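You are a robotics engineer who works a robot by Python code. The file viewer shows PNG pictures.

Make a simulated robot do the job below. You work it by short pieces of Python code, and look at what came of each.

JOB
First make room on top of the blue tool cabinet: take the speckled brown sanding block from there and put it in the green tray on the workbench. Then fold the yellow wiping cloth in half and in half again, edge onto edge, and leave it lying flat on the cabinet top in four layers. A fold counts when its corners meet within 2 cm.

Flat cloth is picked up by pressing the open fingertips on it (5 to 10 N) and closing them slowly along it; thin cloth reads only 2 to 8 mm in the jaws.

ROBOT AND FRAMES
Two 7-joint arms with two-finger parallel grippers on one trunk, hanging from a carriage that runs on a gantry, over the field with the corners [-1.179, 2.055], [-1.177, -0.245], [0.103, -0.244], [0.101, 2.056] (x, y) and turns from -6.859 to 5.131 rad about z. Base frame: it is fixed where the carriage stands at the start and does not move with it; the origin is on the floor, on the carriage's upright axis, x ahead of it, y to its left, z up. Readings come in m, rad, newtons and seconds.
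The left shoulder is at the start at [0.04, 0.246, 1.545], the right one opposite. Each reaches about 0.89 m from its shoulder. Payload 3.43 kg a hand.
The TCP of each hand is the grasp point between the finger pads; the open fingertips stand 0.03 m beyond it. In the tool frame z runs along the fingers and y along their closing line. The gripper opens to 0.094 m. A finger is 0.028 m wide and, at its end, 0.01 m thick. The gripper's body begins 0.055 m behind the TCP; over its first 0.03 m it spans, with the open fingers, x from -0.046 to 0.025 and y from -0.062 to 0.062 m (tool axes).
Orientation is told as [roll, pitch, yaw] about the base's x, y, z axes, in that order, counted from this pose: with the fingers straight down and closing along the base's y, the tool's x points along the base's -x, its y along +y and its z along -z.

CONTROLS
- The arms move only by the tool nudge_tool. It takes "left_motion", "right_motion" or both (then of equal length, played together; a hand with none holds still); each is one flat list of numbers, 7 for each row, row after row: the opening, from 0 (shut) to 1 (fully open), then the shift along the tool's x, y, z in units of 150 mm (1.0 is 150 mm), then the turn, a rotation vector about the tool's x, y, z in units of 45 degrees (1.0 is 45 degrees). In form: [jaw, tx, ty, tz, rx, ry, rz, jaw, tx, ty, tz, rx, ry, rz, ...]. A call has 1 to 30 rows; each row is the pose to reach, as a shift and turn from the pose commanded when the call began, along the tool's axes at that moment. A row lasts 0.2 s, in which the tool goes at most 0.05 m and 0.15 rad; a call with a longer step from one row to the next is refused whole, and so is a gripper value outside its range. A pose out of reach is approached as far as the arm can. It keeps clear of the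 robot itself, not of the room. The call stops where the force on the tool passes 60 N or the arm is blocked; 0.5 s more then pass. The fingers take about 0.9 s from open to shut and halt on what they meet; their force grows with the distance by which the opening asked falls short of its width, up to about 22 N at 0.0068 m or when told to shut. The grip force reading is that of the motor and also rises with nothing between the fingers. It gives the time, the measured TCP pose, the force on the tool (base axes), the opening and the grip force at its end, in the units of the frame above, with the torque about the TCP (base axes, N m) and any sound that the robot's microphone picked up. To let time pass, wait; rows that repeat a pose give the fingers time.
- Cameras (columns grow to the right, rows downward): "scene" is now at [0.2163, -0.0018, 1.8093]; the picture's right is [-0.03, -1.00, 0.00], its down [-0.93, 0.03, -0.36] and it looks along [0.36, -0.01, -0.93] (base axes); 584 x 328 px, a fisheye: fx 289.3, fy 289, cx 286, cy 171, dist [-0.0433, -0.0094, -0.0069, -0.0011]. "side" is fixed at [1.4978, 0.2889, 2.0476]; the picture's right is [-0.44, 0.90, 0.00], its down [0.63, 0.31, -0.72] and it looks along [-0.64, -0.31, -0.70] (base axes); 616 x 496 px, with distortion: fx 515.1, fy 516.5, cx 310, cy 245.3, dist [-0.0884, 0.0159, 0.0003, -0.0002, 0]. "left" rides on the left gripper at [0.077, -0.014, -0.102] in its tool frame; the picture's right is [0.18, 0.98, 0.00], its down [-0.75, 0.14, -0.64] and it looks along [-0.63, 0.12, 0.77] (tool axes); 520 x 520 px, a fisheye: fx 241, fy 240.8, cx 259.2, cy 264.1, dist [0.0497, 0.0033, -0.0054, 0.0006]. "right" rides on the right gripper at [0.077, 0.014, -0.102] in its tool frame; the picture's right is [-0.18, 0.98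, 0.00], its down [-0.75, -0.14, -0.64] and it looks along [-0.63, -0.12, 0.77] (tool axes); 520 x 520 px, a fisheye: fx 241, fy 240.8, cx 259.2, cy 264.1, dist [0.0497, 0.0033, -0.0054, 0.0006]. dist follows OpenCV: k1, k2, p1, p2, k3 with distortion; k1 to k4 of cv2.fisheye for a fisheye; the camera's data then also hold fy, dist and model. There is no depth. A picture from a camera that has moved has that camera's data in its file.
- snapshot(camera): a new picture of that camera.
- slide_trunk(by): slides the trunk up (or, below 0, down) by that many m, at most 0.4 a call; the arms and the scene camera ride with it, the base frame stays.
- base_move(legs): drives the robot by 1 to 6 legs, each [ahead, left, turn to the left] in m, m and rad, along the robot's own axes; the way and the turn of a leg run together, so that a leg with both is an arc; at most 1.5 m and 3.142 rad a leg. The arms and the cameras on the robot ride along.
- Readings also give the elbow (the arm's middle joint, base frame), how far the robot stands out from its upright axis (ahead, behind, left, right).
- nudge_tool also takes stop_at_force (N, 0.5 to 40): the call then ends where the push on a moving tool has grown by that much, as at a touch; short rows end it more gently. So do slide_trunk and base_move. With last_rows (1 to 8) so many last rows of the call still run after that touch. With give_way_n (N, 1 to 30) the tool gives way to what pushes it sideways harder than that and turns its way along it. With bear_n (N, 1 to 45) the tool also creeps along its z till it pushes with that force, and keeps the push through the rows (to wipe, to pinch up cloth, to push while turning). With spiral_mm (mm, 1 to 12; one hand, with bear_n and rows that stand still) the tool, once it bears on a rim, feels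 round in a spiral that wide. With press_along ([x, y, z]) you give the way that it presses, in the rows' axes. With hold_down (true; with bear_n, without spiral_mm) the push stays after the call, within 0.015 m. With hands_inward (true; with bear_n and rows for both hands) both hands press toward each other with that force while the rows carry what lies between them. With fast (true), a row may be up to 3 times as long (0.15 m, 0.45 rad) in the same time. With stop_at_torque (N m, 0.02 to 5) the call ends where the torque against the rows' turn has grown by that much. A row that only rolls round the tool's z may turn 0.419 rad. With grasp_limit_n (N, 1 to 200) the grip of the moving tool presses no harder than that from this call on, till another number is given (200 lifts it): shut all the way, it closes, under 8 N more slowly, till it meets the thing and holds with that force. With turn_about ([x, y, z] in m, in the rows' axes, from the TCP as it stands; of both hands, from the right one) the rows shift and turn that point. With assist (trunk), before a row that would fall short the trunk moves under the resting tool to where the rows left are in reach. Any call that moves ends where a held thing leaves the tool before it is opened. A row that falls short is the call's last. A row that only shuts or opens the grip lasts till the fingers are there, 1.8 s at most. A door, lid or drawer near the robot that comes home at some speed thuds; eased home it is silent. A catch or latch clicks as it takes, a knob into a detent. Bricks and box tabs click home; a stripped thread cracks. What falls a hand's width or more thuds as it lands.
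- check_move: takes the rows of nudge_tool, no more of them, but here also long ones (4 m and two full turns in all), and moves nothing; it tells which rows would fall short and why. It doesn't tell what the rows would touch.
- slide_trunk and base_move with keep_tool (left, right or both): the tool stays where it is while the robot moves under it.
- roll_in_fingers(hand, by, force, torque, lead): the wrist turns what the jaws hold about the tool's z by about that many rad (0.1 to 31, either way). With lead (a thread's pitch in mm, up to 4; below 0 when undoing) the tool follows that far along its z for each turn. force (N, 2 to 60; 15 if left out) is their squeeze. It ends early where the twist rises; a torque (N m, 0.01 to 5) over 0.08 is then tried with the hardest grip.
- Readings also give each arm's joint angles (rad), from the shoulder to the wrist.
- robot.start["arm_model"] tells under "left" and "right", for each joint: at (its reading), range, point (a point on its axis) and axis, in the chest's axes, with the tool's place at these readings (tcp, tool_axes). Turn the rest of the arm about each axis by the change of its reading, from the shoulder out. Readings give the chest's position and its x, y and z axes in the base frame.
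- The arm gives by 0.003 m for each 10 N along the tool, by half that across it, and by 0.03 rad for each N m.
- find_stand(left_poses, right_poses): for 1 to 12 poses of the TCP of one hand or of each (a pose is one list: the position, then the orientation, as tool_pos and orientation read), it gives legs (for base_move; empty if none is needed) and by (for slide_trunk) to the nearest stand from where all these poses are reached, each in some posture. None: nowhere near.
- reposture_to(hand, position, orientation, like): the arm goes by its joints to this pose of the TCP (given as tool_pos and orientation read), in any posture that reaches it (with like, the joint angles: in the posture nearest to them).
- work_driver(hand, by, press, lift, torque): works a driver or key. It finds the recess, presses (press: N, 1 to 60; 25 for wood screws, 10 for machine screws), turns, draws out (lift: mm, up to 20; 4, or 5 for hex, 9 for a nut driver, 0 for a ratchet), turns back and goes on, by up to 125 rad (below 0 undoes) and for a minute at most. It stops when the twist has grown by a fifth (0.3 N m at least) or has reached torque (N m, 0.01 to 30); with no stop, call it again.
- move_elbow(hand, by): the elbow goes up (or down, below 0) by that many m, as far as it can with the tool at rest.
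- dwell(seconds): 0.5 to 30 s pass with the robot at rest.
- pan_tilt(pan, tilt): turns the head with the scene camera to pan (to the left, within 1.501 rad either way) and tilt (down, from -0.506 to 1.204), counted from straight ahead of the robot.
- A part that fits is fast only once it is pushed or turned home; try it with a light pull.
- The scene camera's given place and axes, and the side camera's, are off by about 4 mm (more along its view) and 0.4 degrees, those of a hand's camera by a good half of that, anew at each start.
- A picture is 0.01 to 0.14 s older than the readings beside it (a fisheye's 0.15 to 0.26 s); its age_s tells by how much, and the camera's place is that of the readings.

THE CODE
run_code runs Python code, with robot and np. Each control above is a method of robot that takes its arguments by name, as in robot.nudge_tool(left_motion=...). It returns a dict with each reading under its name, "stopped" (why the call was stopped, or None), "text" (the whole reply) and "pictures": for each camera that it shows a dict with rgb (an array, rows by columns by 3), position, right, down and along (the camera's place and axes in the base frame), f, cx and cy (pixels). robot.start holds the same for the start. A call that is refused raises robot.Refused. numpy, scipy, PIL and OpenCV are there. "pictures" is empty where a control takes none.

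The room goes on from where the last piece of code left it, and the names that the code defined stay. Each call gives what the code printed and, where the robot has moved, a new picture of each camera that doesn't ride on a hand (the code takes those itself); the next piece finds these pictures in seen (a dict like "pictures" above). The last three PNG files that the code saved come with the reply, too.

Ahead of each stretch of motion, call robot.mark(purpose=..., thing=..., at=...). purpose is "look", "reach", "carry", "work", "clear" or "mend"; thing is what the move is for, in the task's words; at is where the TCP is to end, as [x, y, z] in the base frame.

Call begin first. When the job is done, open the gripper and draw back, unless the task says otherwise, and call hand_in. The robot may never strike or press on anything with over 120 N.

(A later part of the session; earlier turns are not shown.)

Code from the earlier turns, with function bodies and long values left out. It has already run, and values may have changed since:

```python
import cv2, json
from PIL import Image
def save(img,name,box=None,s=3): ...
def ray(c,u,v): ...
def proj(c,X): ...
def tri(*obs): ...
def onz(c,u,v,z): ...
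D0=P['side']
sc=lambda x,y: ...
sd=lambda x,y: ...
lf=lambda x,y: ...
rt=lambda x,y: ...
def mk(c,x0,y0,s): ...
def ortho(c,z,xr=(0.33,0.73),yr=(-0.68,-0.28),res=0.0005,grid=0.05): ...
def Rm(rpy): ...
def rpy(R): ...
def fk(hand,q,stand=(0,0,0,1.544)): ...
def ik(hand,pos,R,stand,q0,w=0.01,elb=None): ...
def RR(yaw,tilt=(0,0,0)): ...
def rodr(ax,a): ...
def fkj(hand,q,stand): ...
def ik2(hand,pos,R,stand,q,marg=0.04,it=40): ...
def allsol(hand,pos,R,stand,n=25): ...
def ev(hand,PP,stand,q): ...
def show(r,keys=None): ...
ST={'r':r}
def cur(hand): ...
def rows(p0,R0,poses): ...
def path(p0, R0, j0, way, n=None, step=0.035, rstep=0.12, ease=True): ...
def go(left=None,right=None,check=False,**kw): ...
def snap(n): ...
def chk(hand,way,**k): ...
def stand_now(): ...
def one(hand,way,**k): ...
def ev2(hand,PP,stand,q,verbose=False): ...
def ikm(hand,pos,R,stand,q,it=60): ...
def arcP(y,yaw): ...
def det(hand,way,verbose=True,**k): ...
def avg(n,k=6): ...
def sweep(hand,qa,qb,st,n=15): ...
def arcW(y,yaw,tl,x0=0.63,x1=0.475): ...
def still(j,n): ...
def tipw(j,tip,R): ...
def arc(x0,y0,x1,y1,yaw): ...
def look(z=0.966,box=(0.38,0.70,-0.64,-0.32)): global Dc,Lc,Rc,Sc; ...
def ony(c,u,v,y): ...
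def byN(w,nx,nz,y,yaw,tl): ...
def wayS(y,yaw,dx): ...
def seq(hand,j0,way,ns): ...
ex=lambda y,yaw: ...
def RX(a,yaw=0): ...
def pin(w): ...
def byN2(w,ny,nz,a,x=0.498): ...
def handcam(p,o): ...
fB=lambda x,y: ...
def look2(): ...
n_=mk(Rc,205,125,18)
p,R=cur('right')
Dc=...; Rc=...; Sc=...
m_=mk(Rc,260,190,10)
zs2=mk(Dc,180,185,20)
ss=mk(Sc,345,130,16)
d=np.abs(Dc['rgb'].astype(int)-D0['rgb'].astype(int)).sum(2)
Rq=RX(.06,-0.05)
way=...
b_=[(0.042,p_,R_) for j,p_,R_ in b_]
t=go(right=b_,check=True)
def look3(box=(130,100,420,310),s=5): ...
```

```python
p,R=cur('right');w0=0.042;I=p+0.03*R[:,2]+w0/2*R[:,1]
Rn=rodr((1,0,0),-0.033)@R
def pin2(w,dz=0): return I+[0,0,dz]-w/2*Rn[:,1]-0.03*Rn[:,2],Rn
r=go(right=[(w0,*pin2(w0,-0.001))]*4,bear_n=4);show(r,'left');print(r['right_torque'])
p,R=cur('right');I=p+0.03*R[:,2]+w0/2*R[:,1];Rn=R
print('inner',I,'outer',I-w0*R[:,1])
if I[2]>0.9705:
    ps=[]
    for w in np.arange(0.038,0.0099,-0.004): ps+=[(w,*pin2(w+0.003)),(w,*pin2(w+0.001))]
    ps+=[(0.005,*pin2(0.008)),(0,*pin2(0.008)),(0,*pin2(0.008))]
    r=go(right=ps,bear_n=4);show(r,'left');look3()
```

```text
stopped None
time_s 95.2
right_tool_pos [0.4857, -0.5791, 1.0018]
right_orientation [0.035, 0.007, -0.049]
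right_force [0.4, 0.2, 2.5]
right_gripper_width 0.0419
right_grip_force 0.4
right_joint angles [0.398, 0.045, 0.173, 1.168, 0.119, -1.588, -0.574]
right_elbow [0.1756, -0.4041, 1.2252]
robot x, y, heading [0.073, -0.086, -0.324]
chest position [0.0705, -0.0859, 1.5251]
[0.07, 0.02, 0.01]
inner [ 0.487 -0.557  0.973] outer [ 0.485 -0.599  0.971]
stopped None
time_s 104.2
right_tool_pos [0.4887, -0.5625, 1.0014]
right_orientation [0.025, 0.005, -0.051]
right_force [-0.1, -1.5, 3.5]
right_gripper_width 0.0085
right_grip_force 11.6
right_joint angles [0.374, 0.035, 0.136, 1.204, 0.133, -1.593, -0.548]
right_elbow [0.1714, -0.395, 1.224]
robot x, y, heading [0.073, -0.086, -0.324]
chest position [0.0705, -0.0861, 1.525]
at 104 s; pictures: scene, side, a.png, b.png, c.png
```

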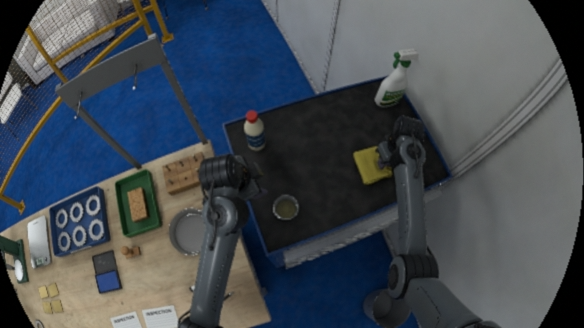

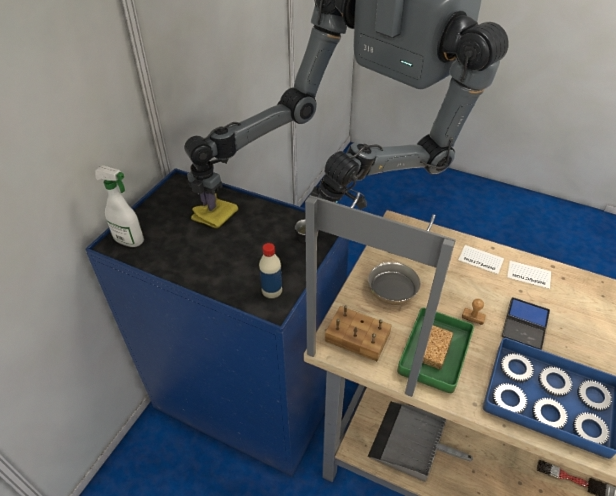

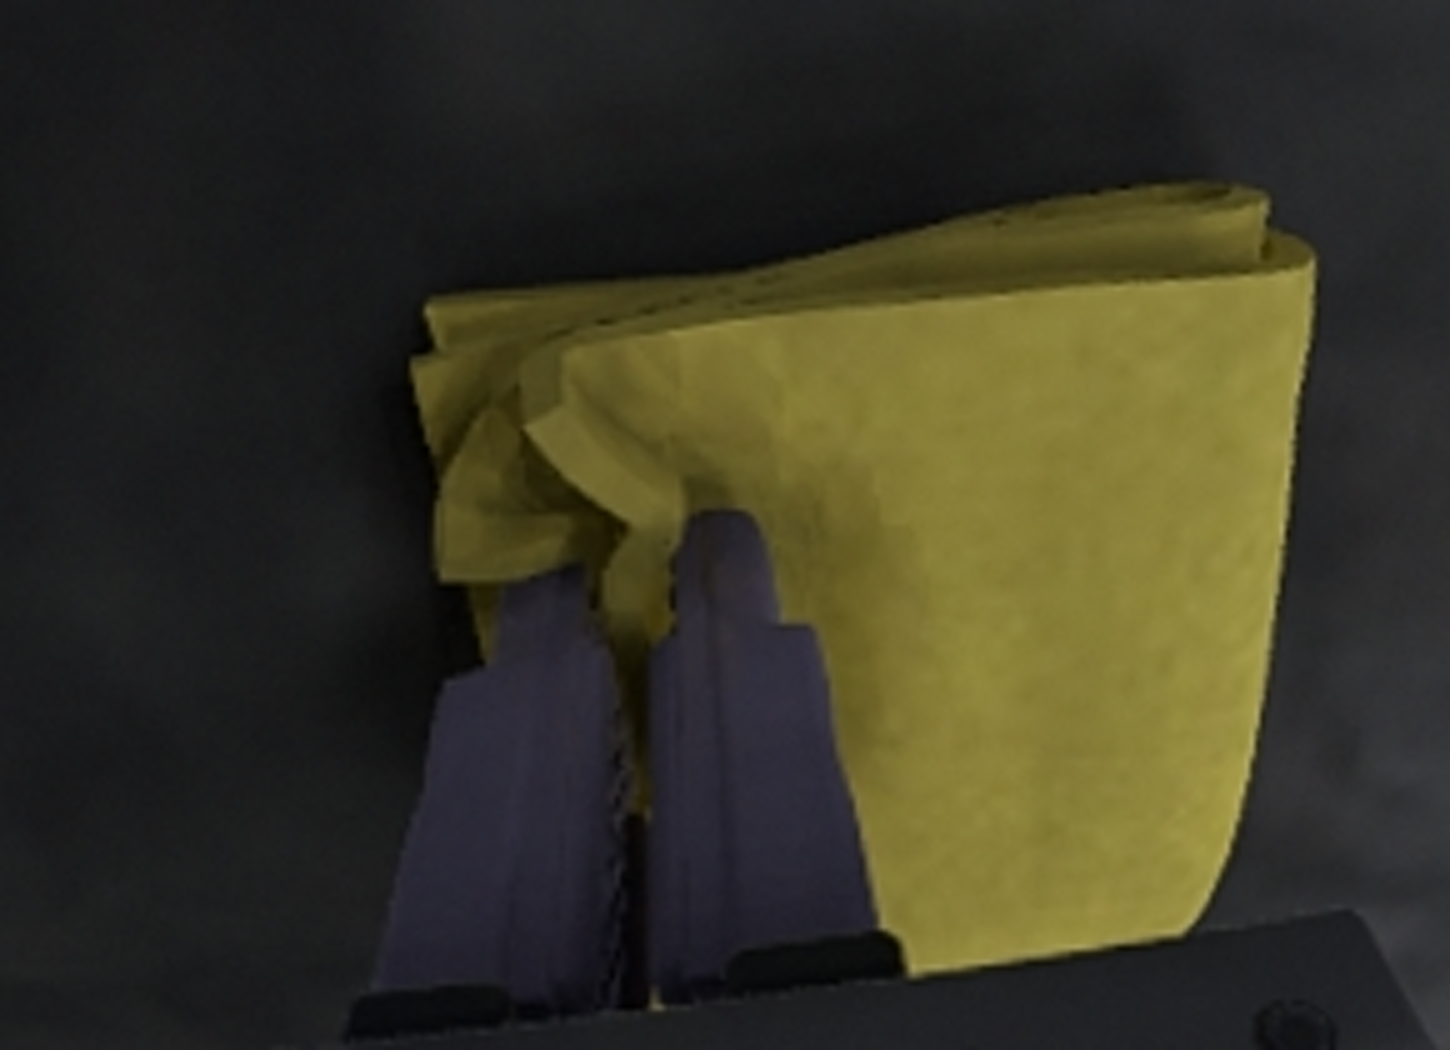

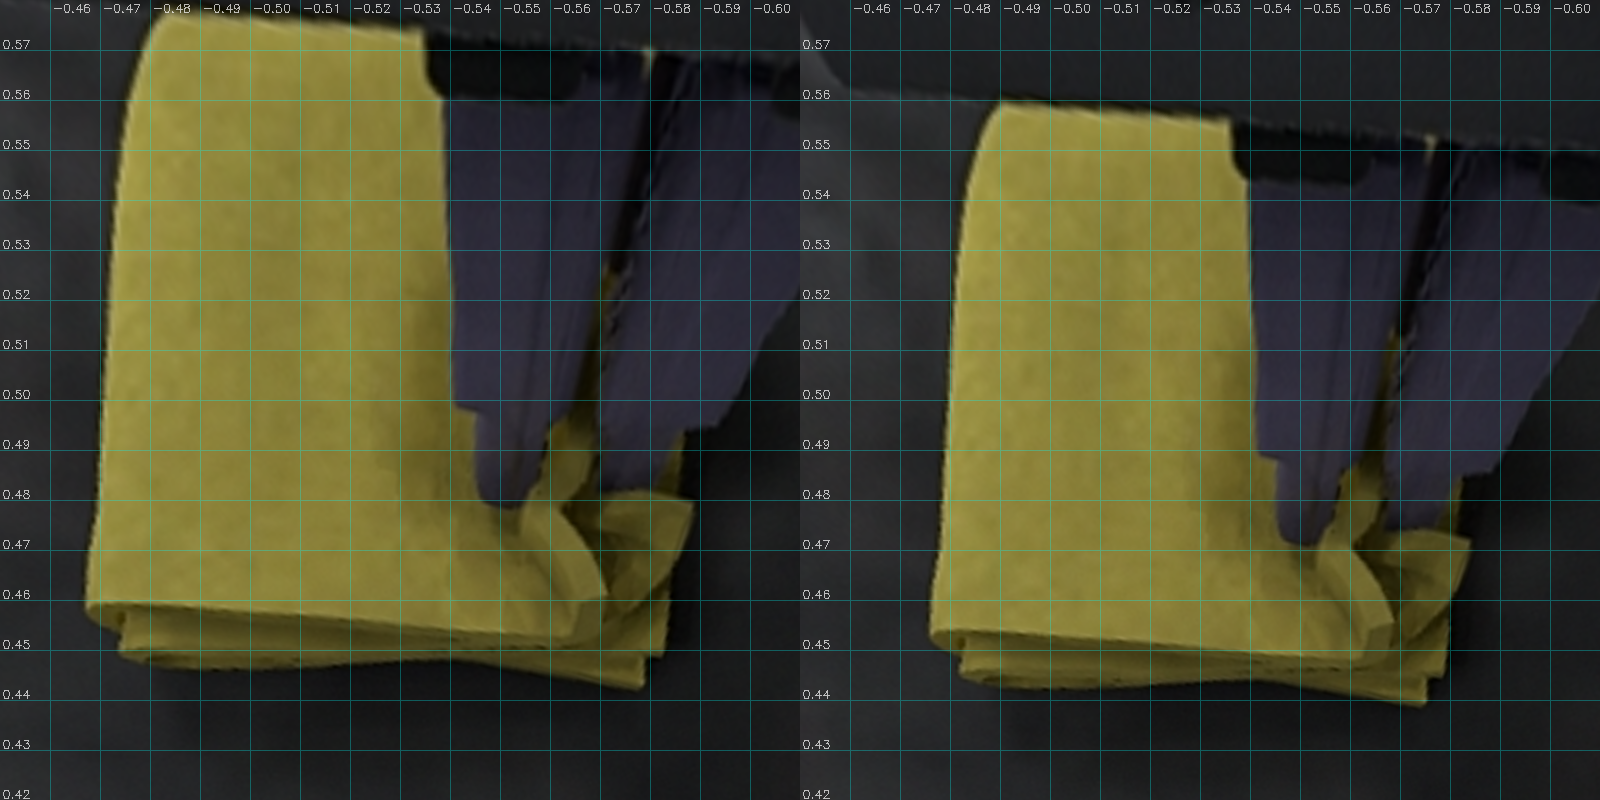

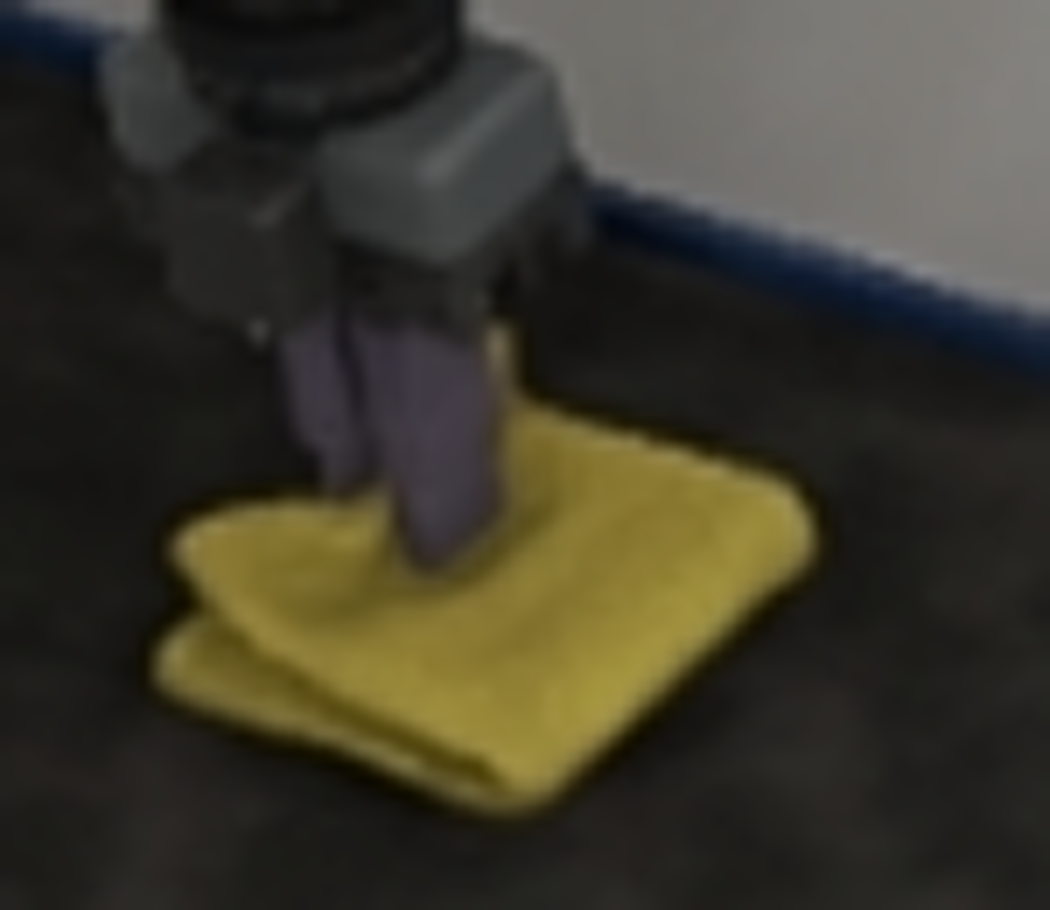

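```python
way=[tipw(0,[0.489,y,z],RX(a,-0.05)) for y,z,a in ((-0.557,0.995,.15),(-0.539,1.021,.2),(-0.511,1.038,.12),(-0.481,1.042,.04),(-0.459,1.035,0))]
b_=path(*cur('right'),0,way,n=13)
t=go(right=b_,check=True);print(t)
if 'every' in t:
    r=go(right=b_);show(r,'left');look3((70,120,360,330))
```

```text
every row is in reach
stopped None
time_s 108.0
right_tool_pos [0.488, -0.4593, 1.067]
right_orientation [0.006, 0.001, -0.052]
right_force [0.2, -0.2, -0.7]
right_gripper_width 0.0081
right_grip_force 10.2
right_joint angles [0.342, 0.105, -0.36, 1.464, 0.892, -1.855, -0.836]
right_elbow [0.1524, -0.4006, 1.2132]
robot x, y, heading [0.073, -0.086, -0.324]
chest position [0.0706, -0.0859, 1.5247]
at 108 s; pictures: scene, side, a.png, b.png, c.png
```

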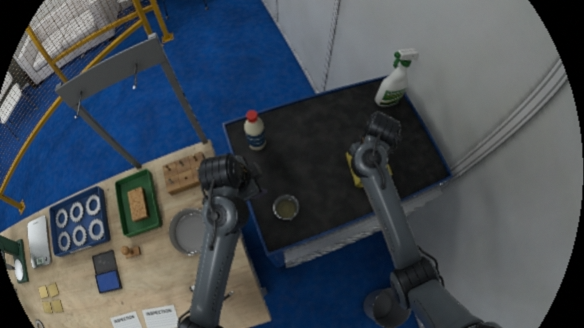

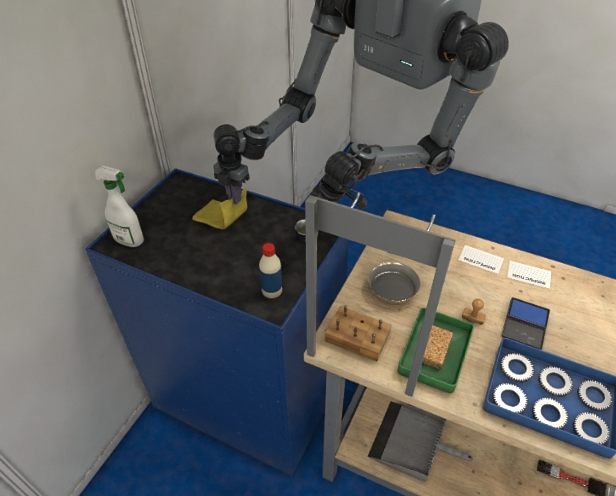

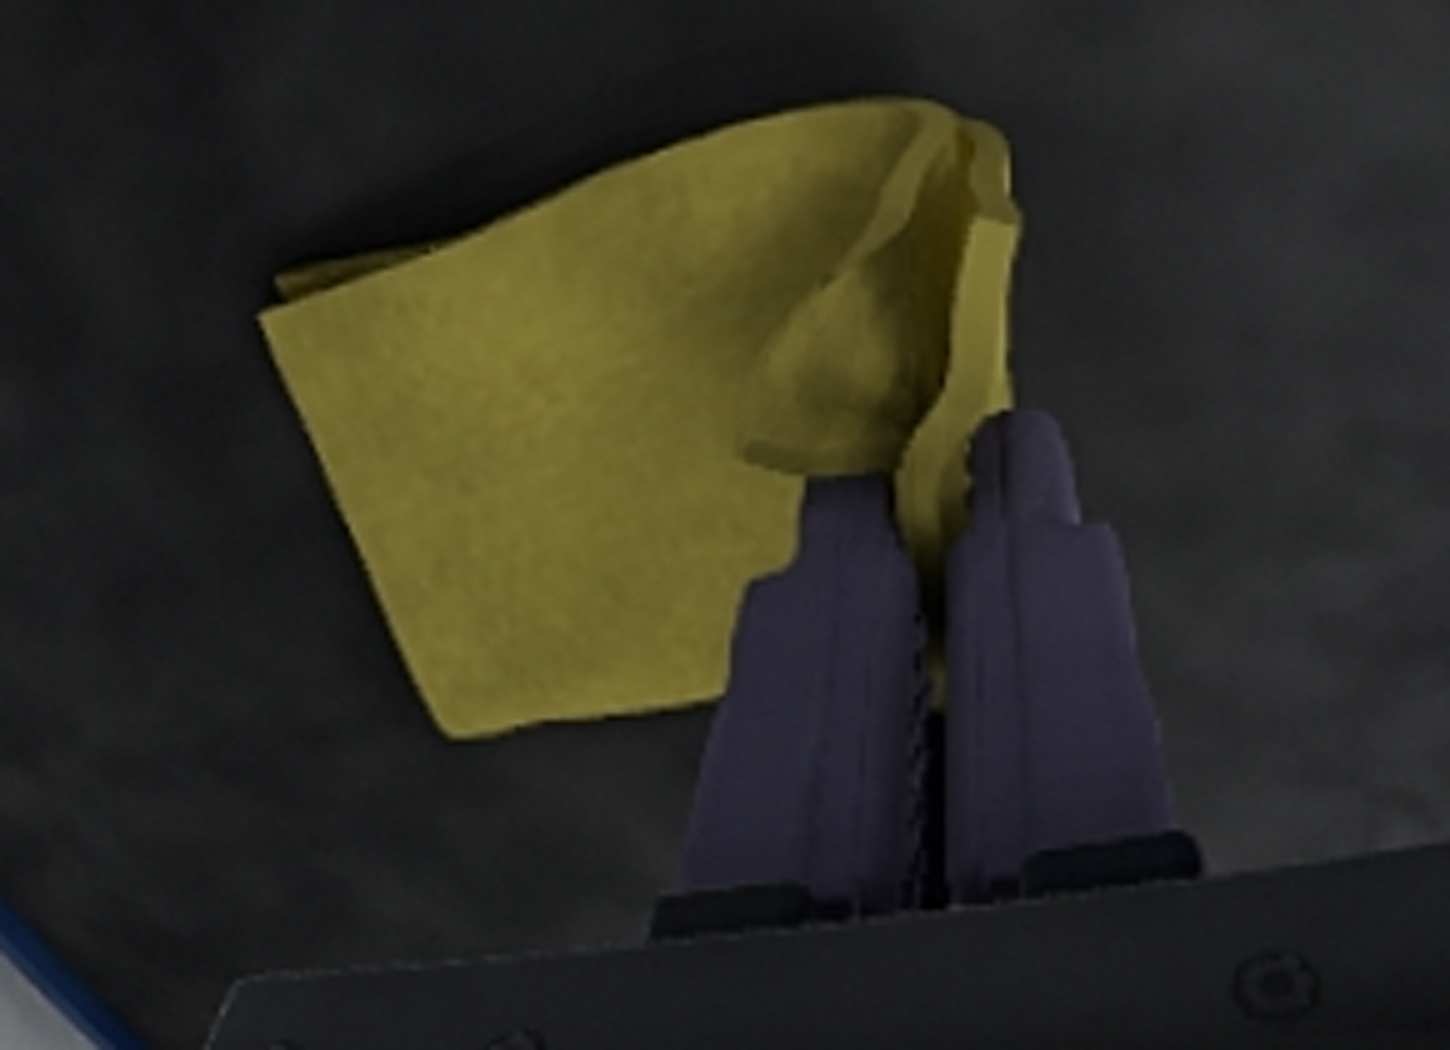

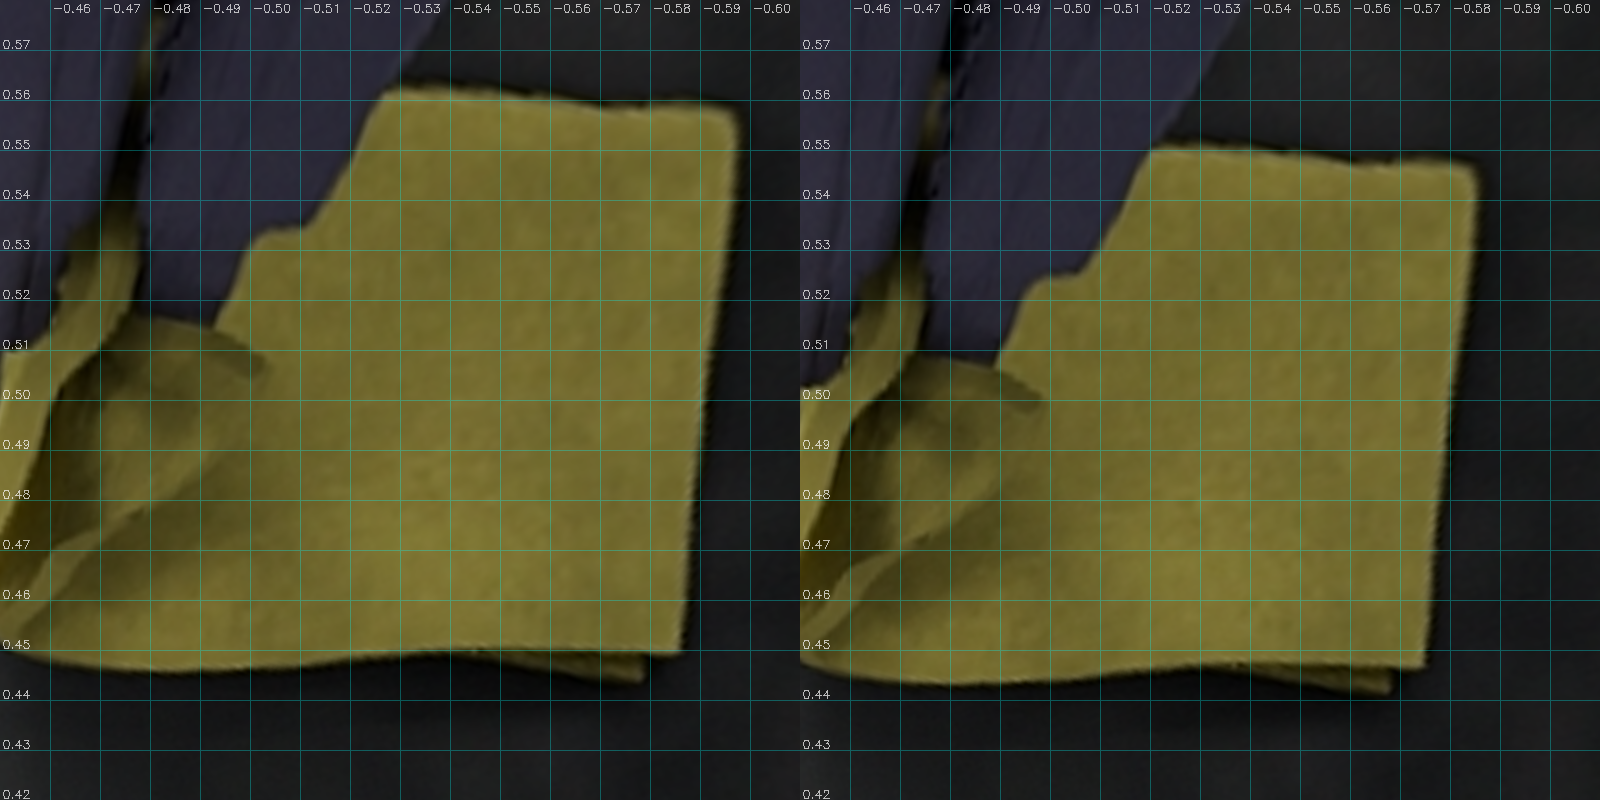

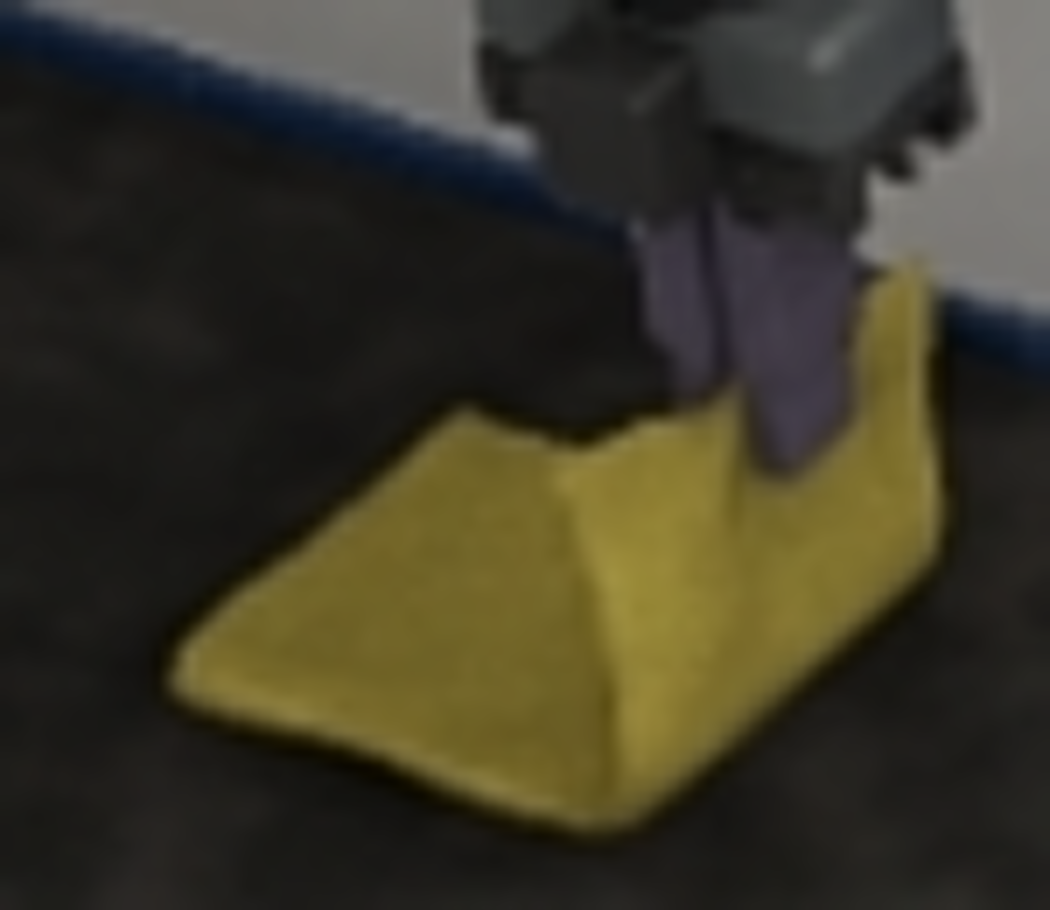

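```python
print(cur('right'))
look2()
```

```text
(array([ 0.488, -0.459,  1.067]), array([[-0.999,  0.052, -0.001],
       [ 0.052,  0.999,  0.006],
       [ 0.001,  0.006, -1.   ]]))
at 108 s; pictures: a.png, b.png, c.png
```

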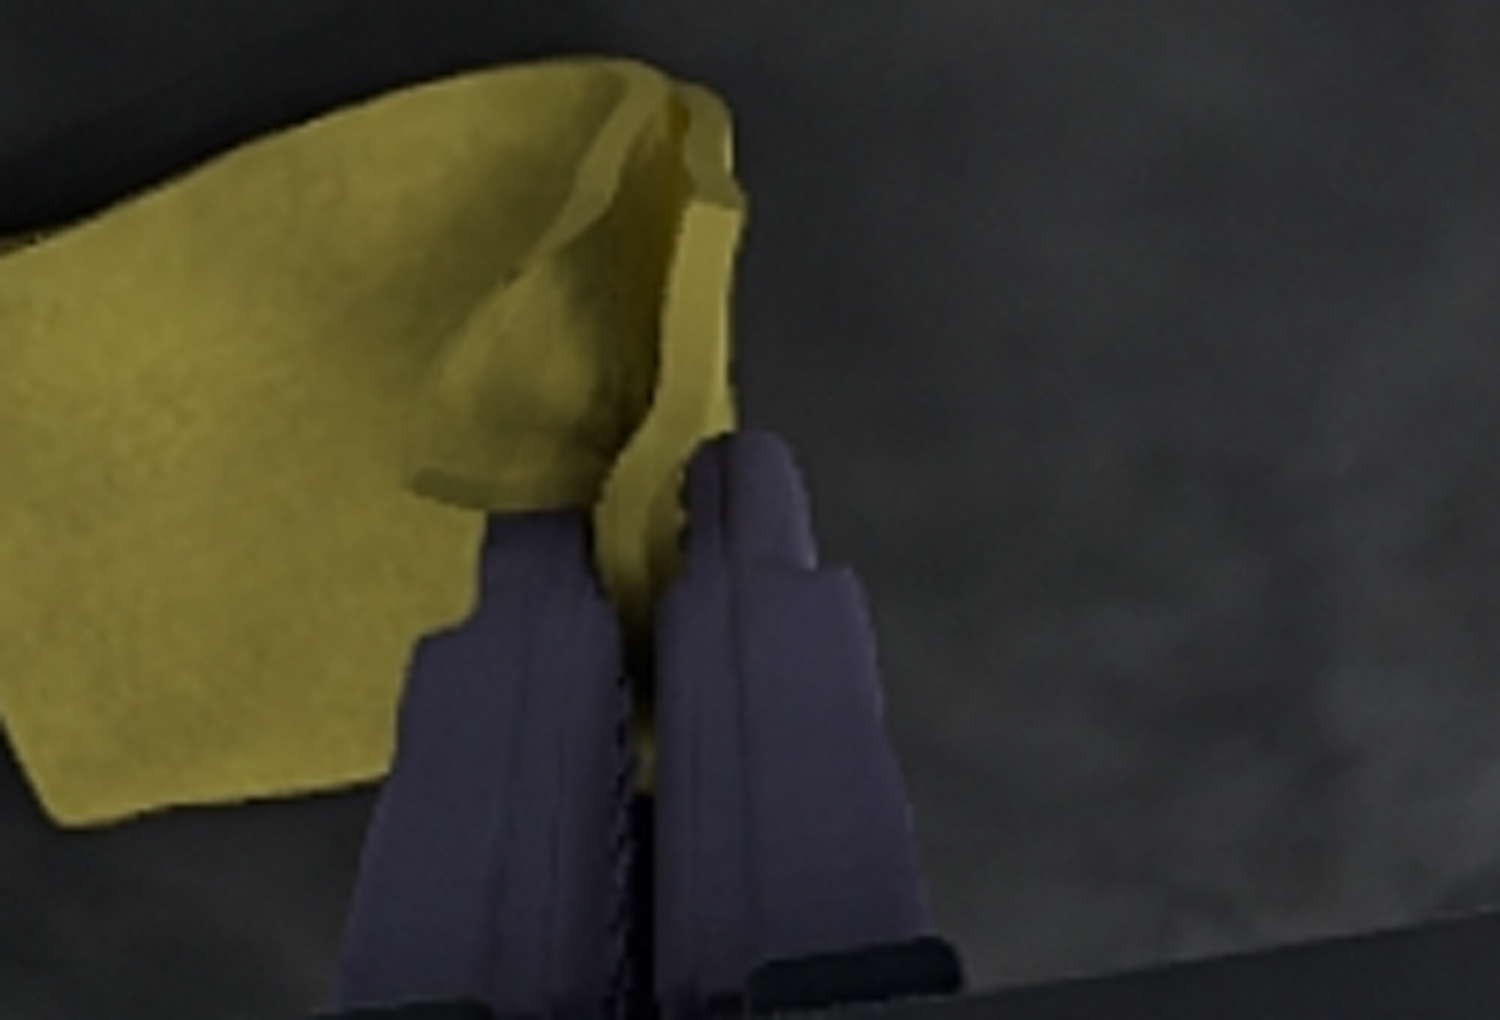

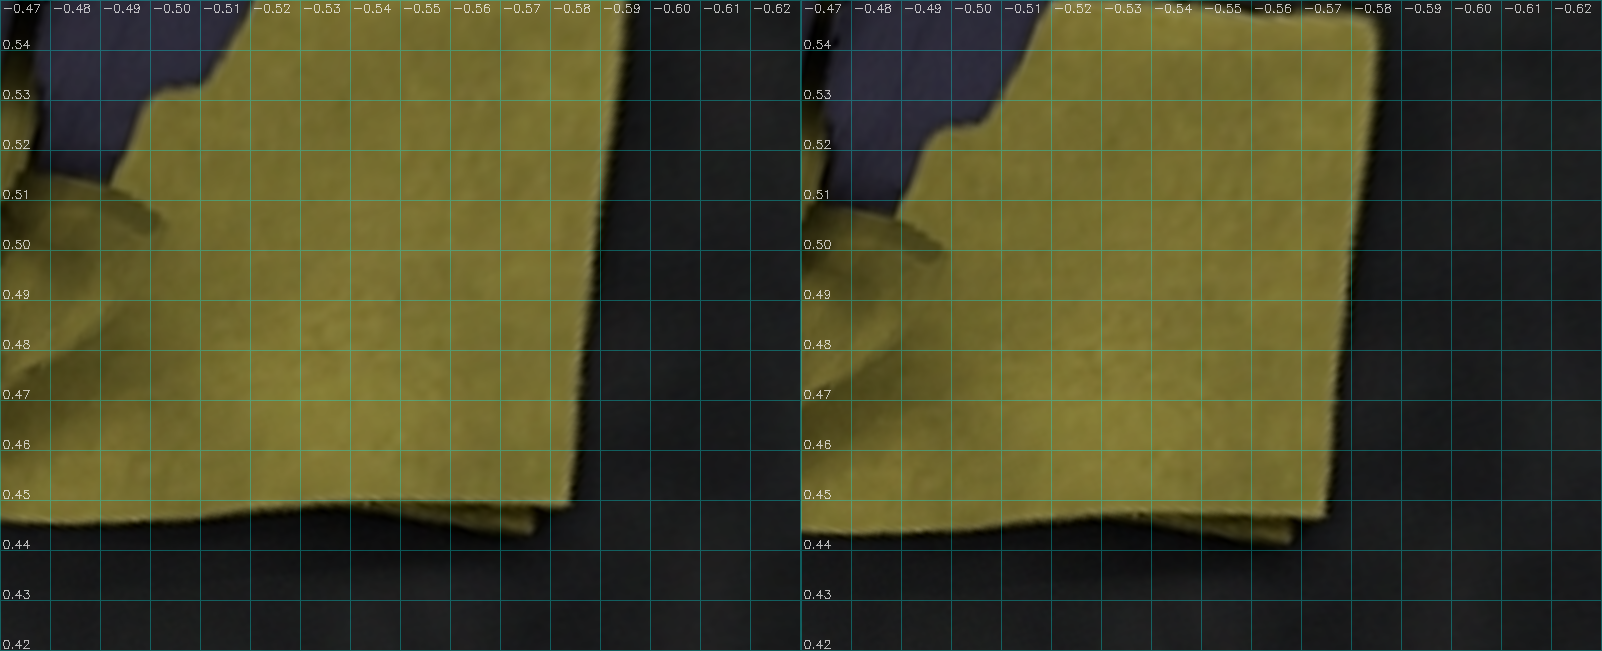

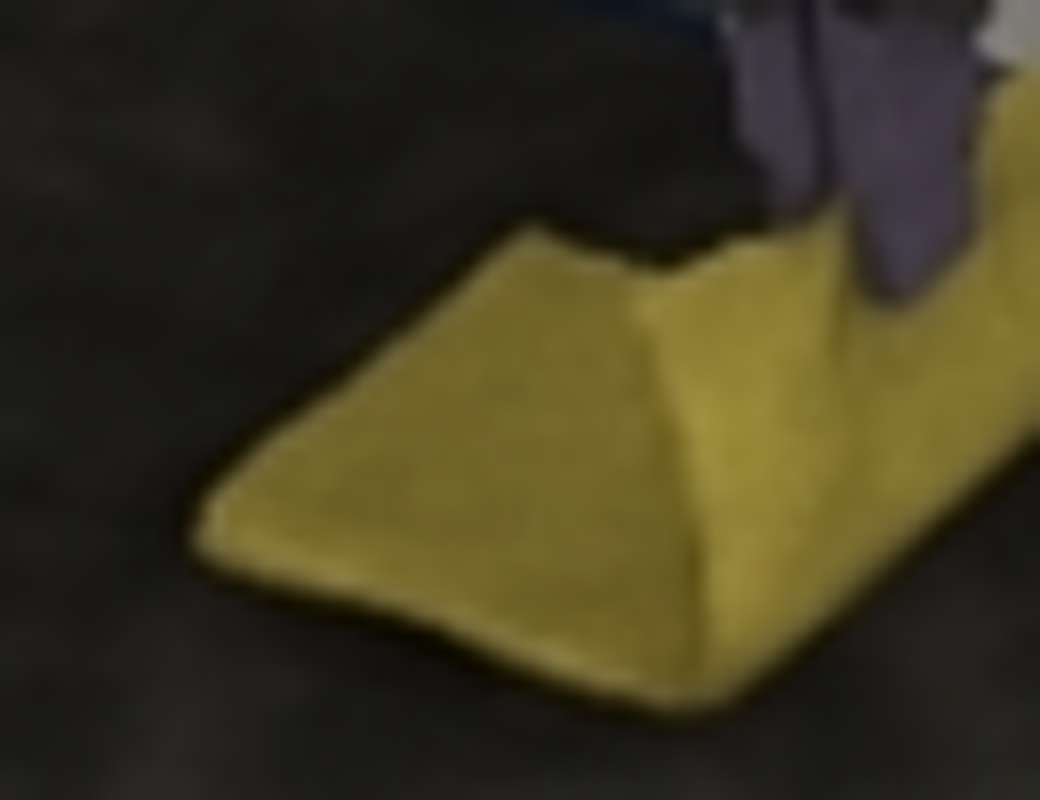

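```python
save(Rc['rgb'],'a.png',(40,60,480,400),3)
save(Dc['rgb'],'b.png',(170,150,300,260),9)
save(Sc['rgb'],'c.png',None,2.5)
show(ST['r'],'left')
way=[tipw(0,[0.4895,-0.475,1.040],RX(0.05,-0.05)),tipw(0,[0.4895,-0.50,1.033],RX(0.15,-0.05)),tipw(0,[0.4895,-0.528,1.014],RX(0.3,-0.05)),tipw(0,[0.4895,-0.550,0.988],RX(0.4,-0.05))]
ps=path(*cur('right'),0,way,n=14)
for j,p,R in ps: print((p+0.03*R[:,2]).round(4))
print(go(right=ps,check=True))
```

```text
stopped None
time_s 108.0
right_tool_pos [0.488, -0.4593, 1.067]
right_orientation [0.006, 0.001, -0.052]
right_force [0.2, -0.2, -0.7]
right_gripper_width 0.0081
right_grip_force 10.2
right_joint angles [0.342, 0.105, -0.36, 1.464, 0.892, -1.855, -0.836]
right_elbow [0.1524, -0.4006, 1.2132]
robot x, y, heading [0.073, -0.086, -0.324]
chest position [0.0706, -0.0859, 1.5247]
[ 0.489 -0.465  1.039]
[ 0.489 -0.471  1.04 ]
[ 0.489 -0.478  1.04 ]
[ 0.489 -0.486  1.038]
[ 0.489 -0.495  1.035]
[ 0.489 -0.504  1.031]
[ 0.489 -0.512  1.027]
[ 0.489 -0.519  1.022]
[ 0.489 -0.526  1.016]
[ 0.489 -0.532  1.01 ]
[ 0.489 -0.537  1.004]
[ 0.489 -0.542  0.999]
[ 0.489 -0.546  0.993]
[ 0.489 -0.55   0.988]
every row is in reach
at 108 s; pictures: scene, side, a.png, b.png, c.png
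```

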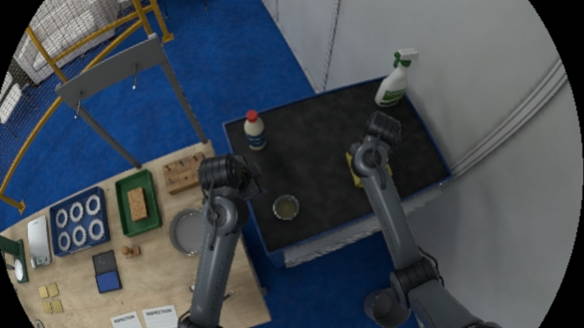

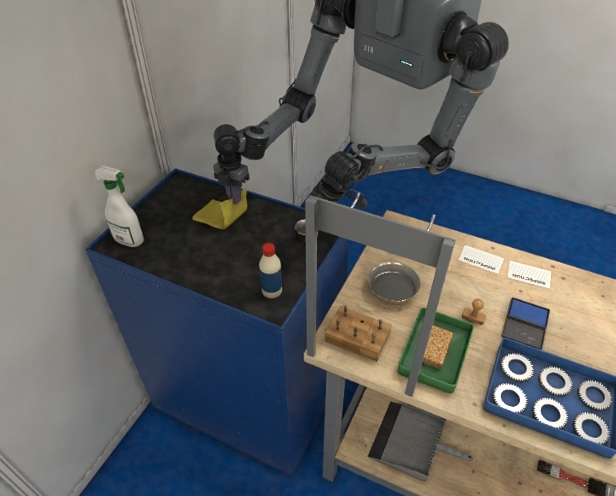

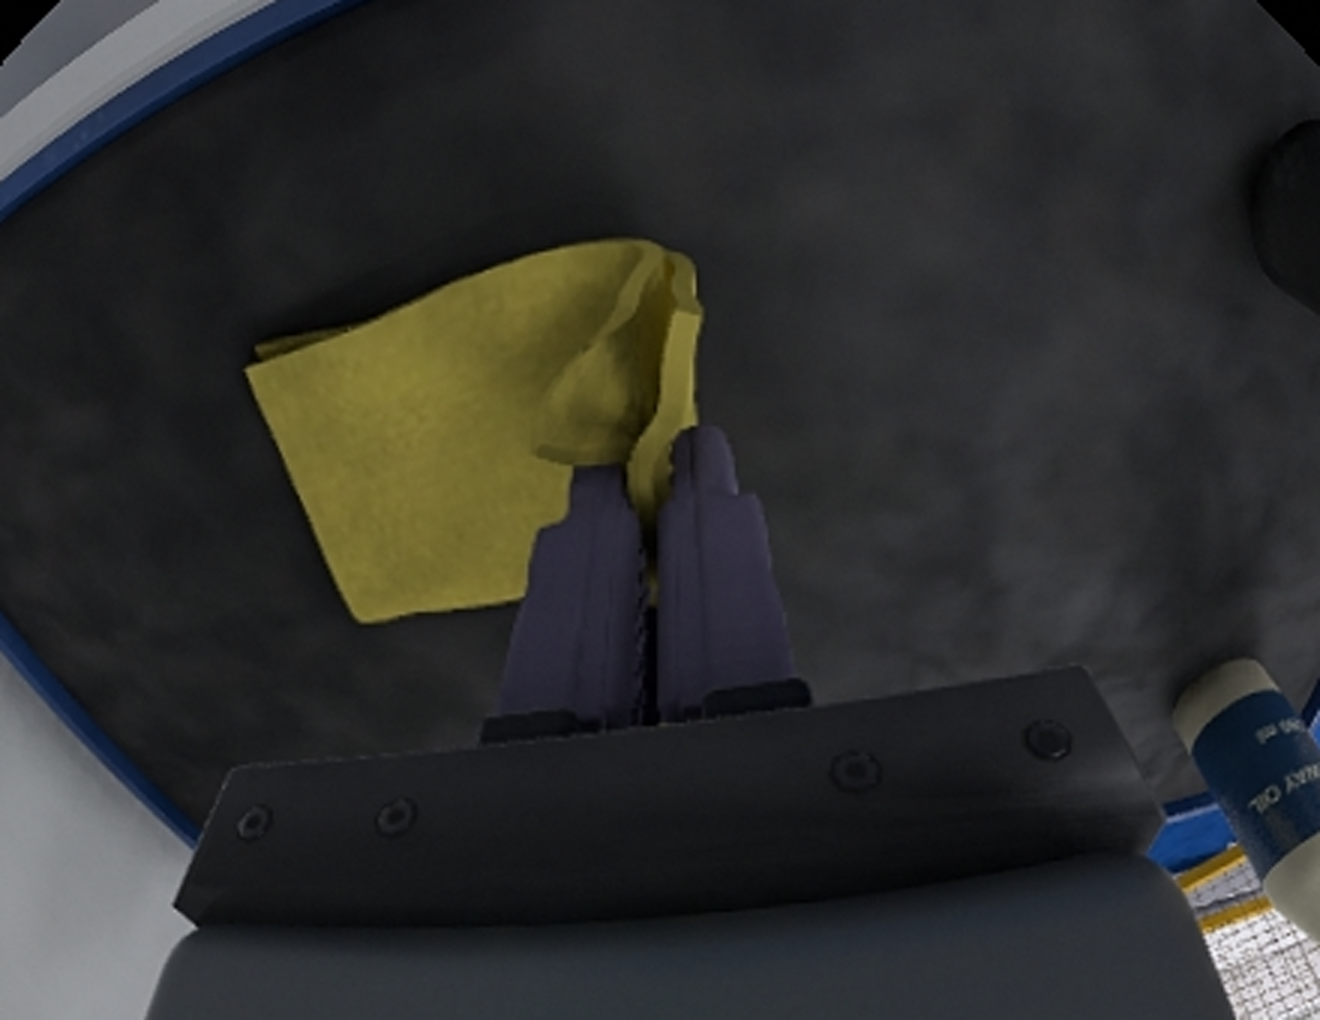

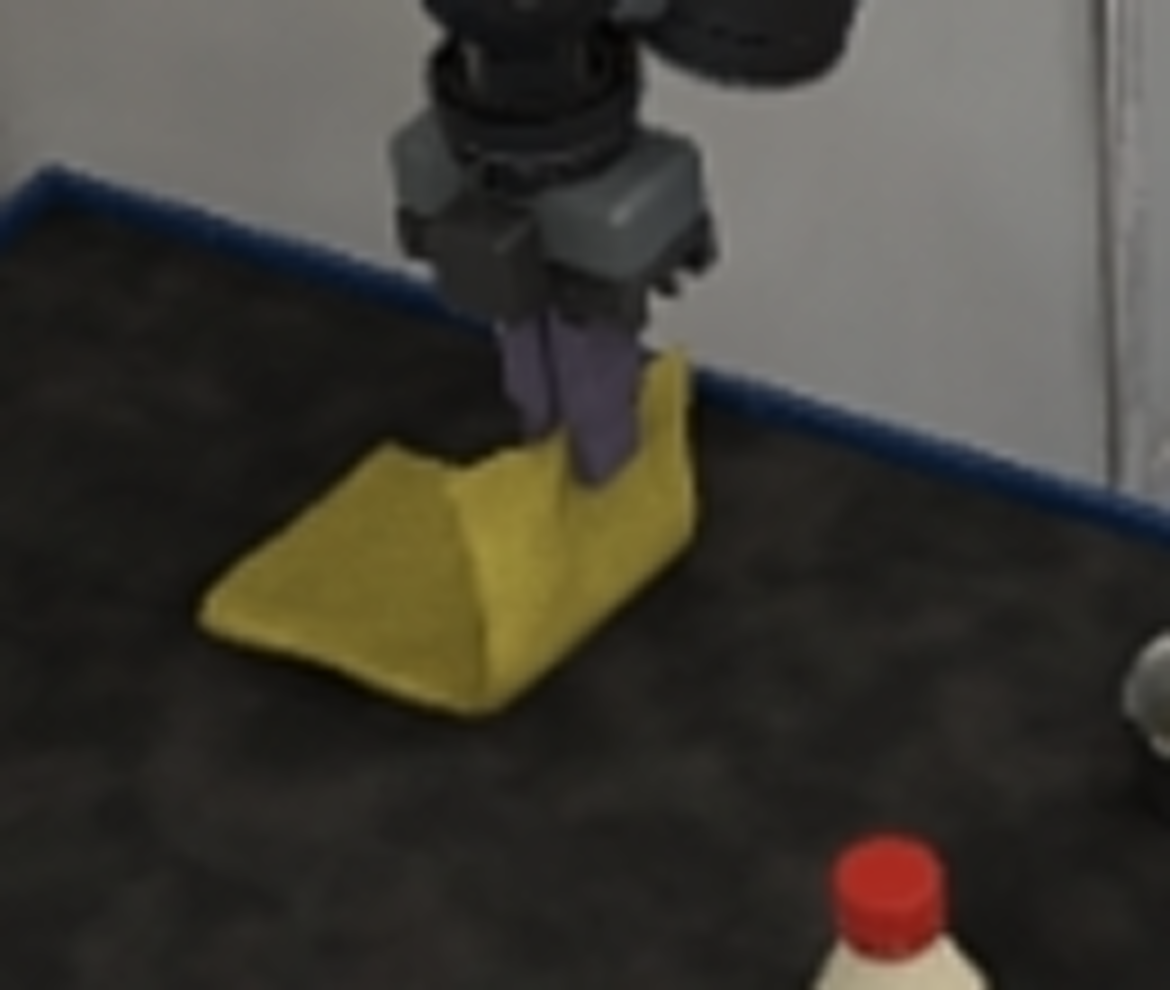

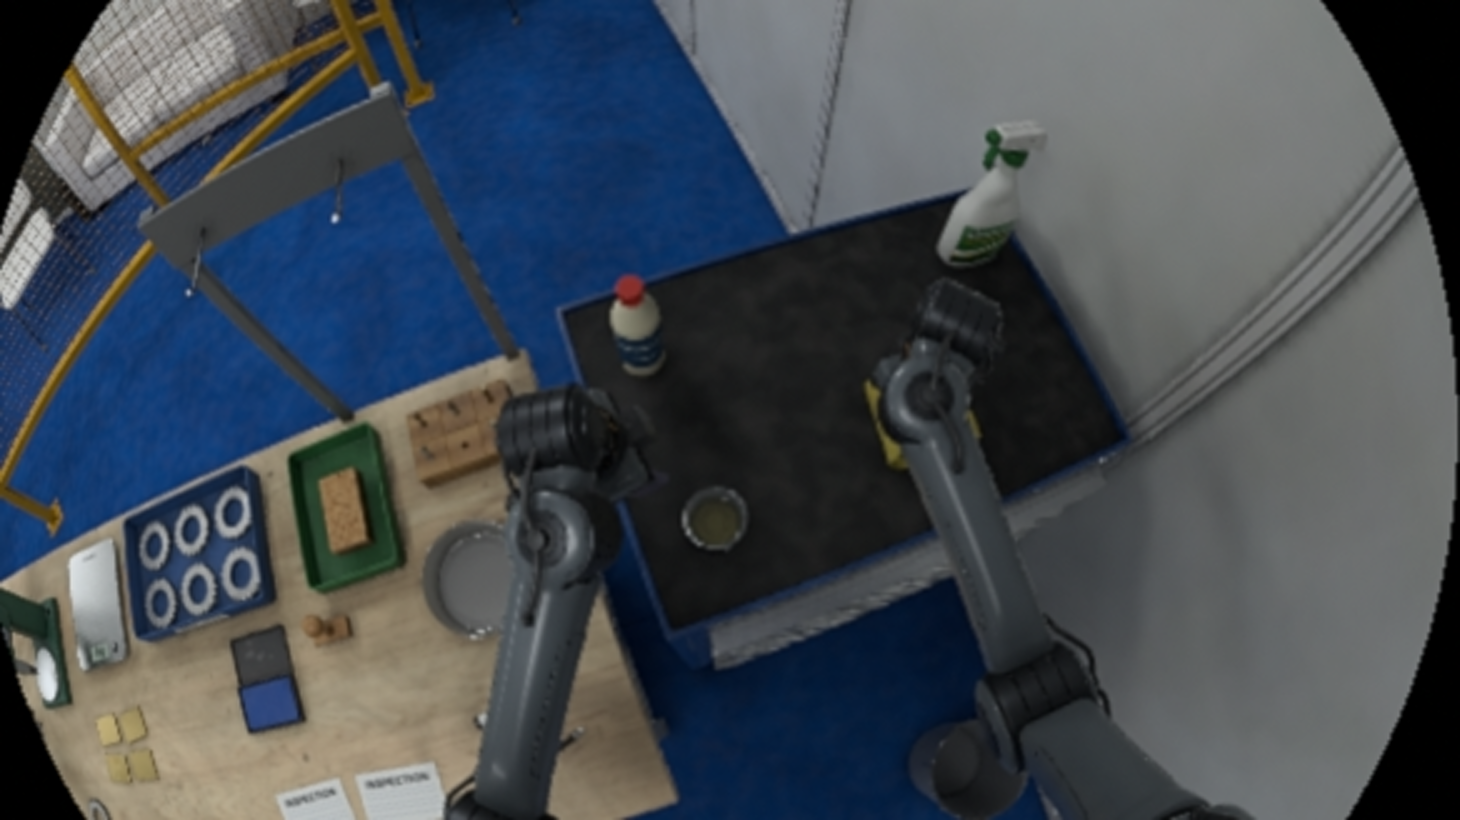

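```python
robot.mark(purpose='mend',thing='yellow wiping cloth',at=[float(x) for x in way[-1][1]])
r=go(right=ps);show(r,'left')
look3((110,90,400,300),5)
```

```text
stopped None
time_s 111.3
right_tool_pos [0.489, -0.5619, 1.0141]
right_orientation [0.394, 0.015, -0.044]
right_force [0.2, 0.2, -0.5]
right_gripper_width 0.008
right_grip_force 9.4
right_joint angles [0.597, -0.016, 0.374, 0.92, 0.644, -1.742, -1.208]
right_elbow [0.233, -0.4082, 1.2572]
robot x, y, heading [0.073, -0.086, -0.324]
chest position [0.0705, -0.0858, 1.5246]
at 111 s; pictures: scene, side, a.png, b.png, c.png
```

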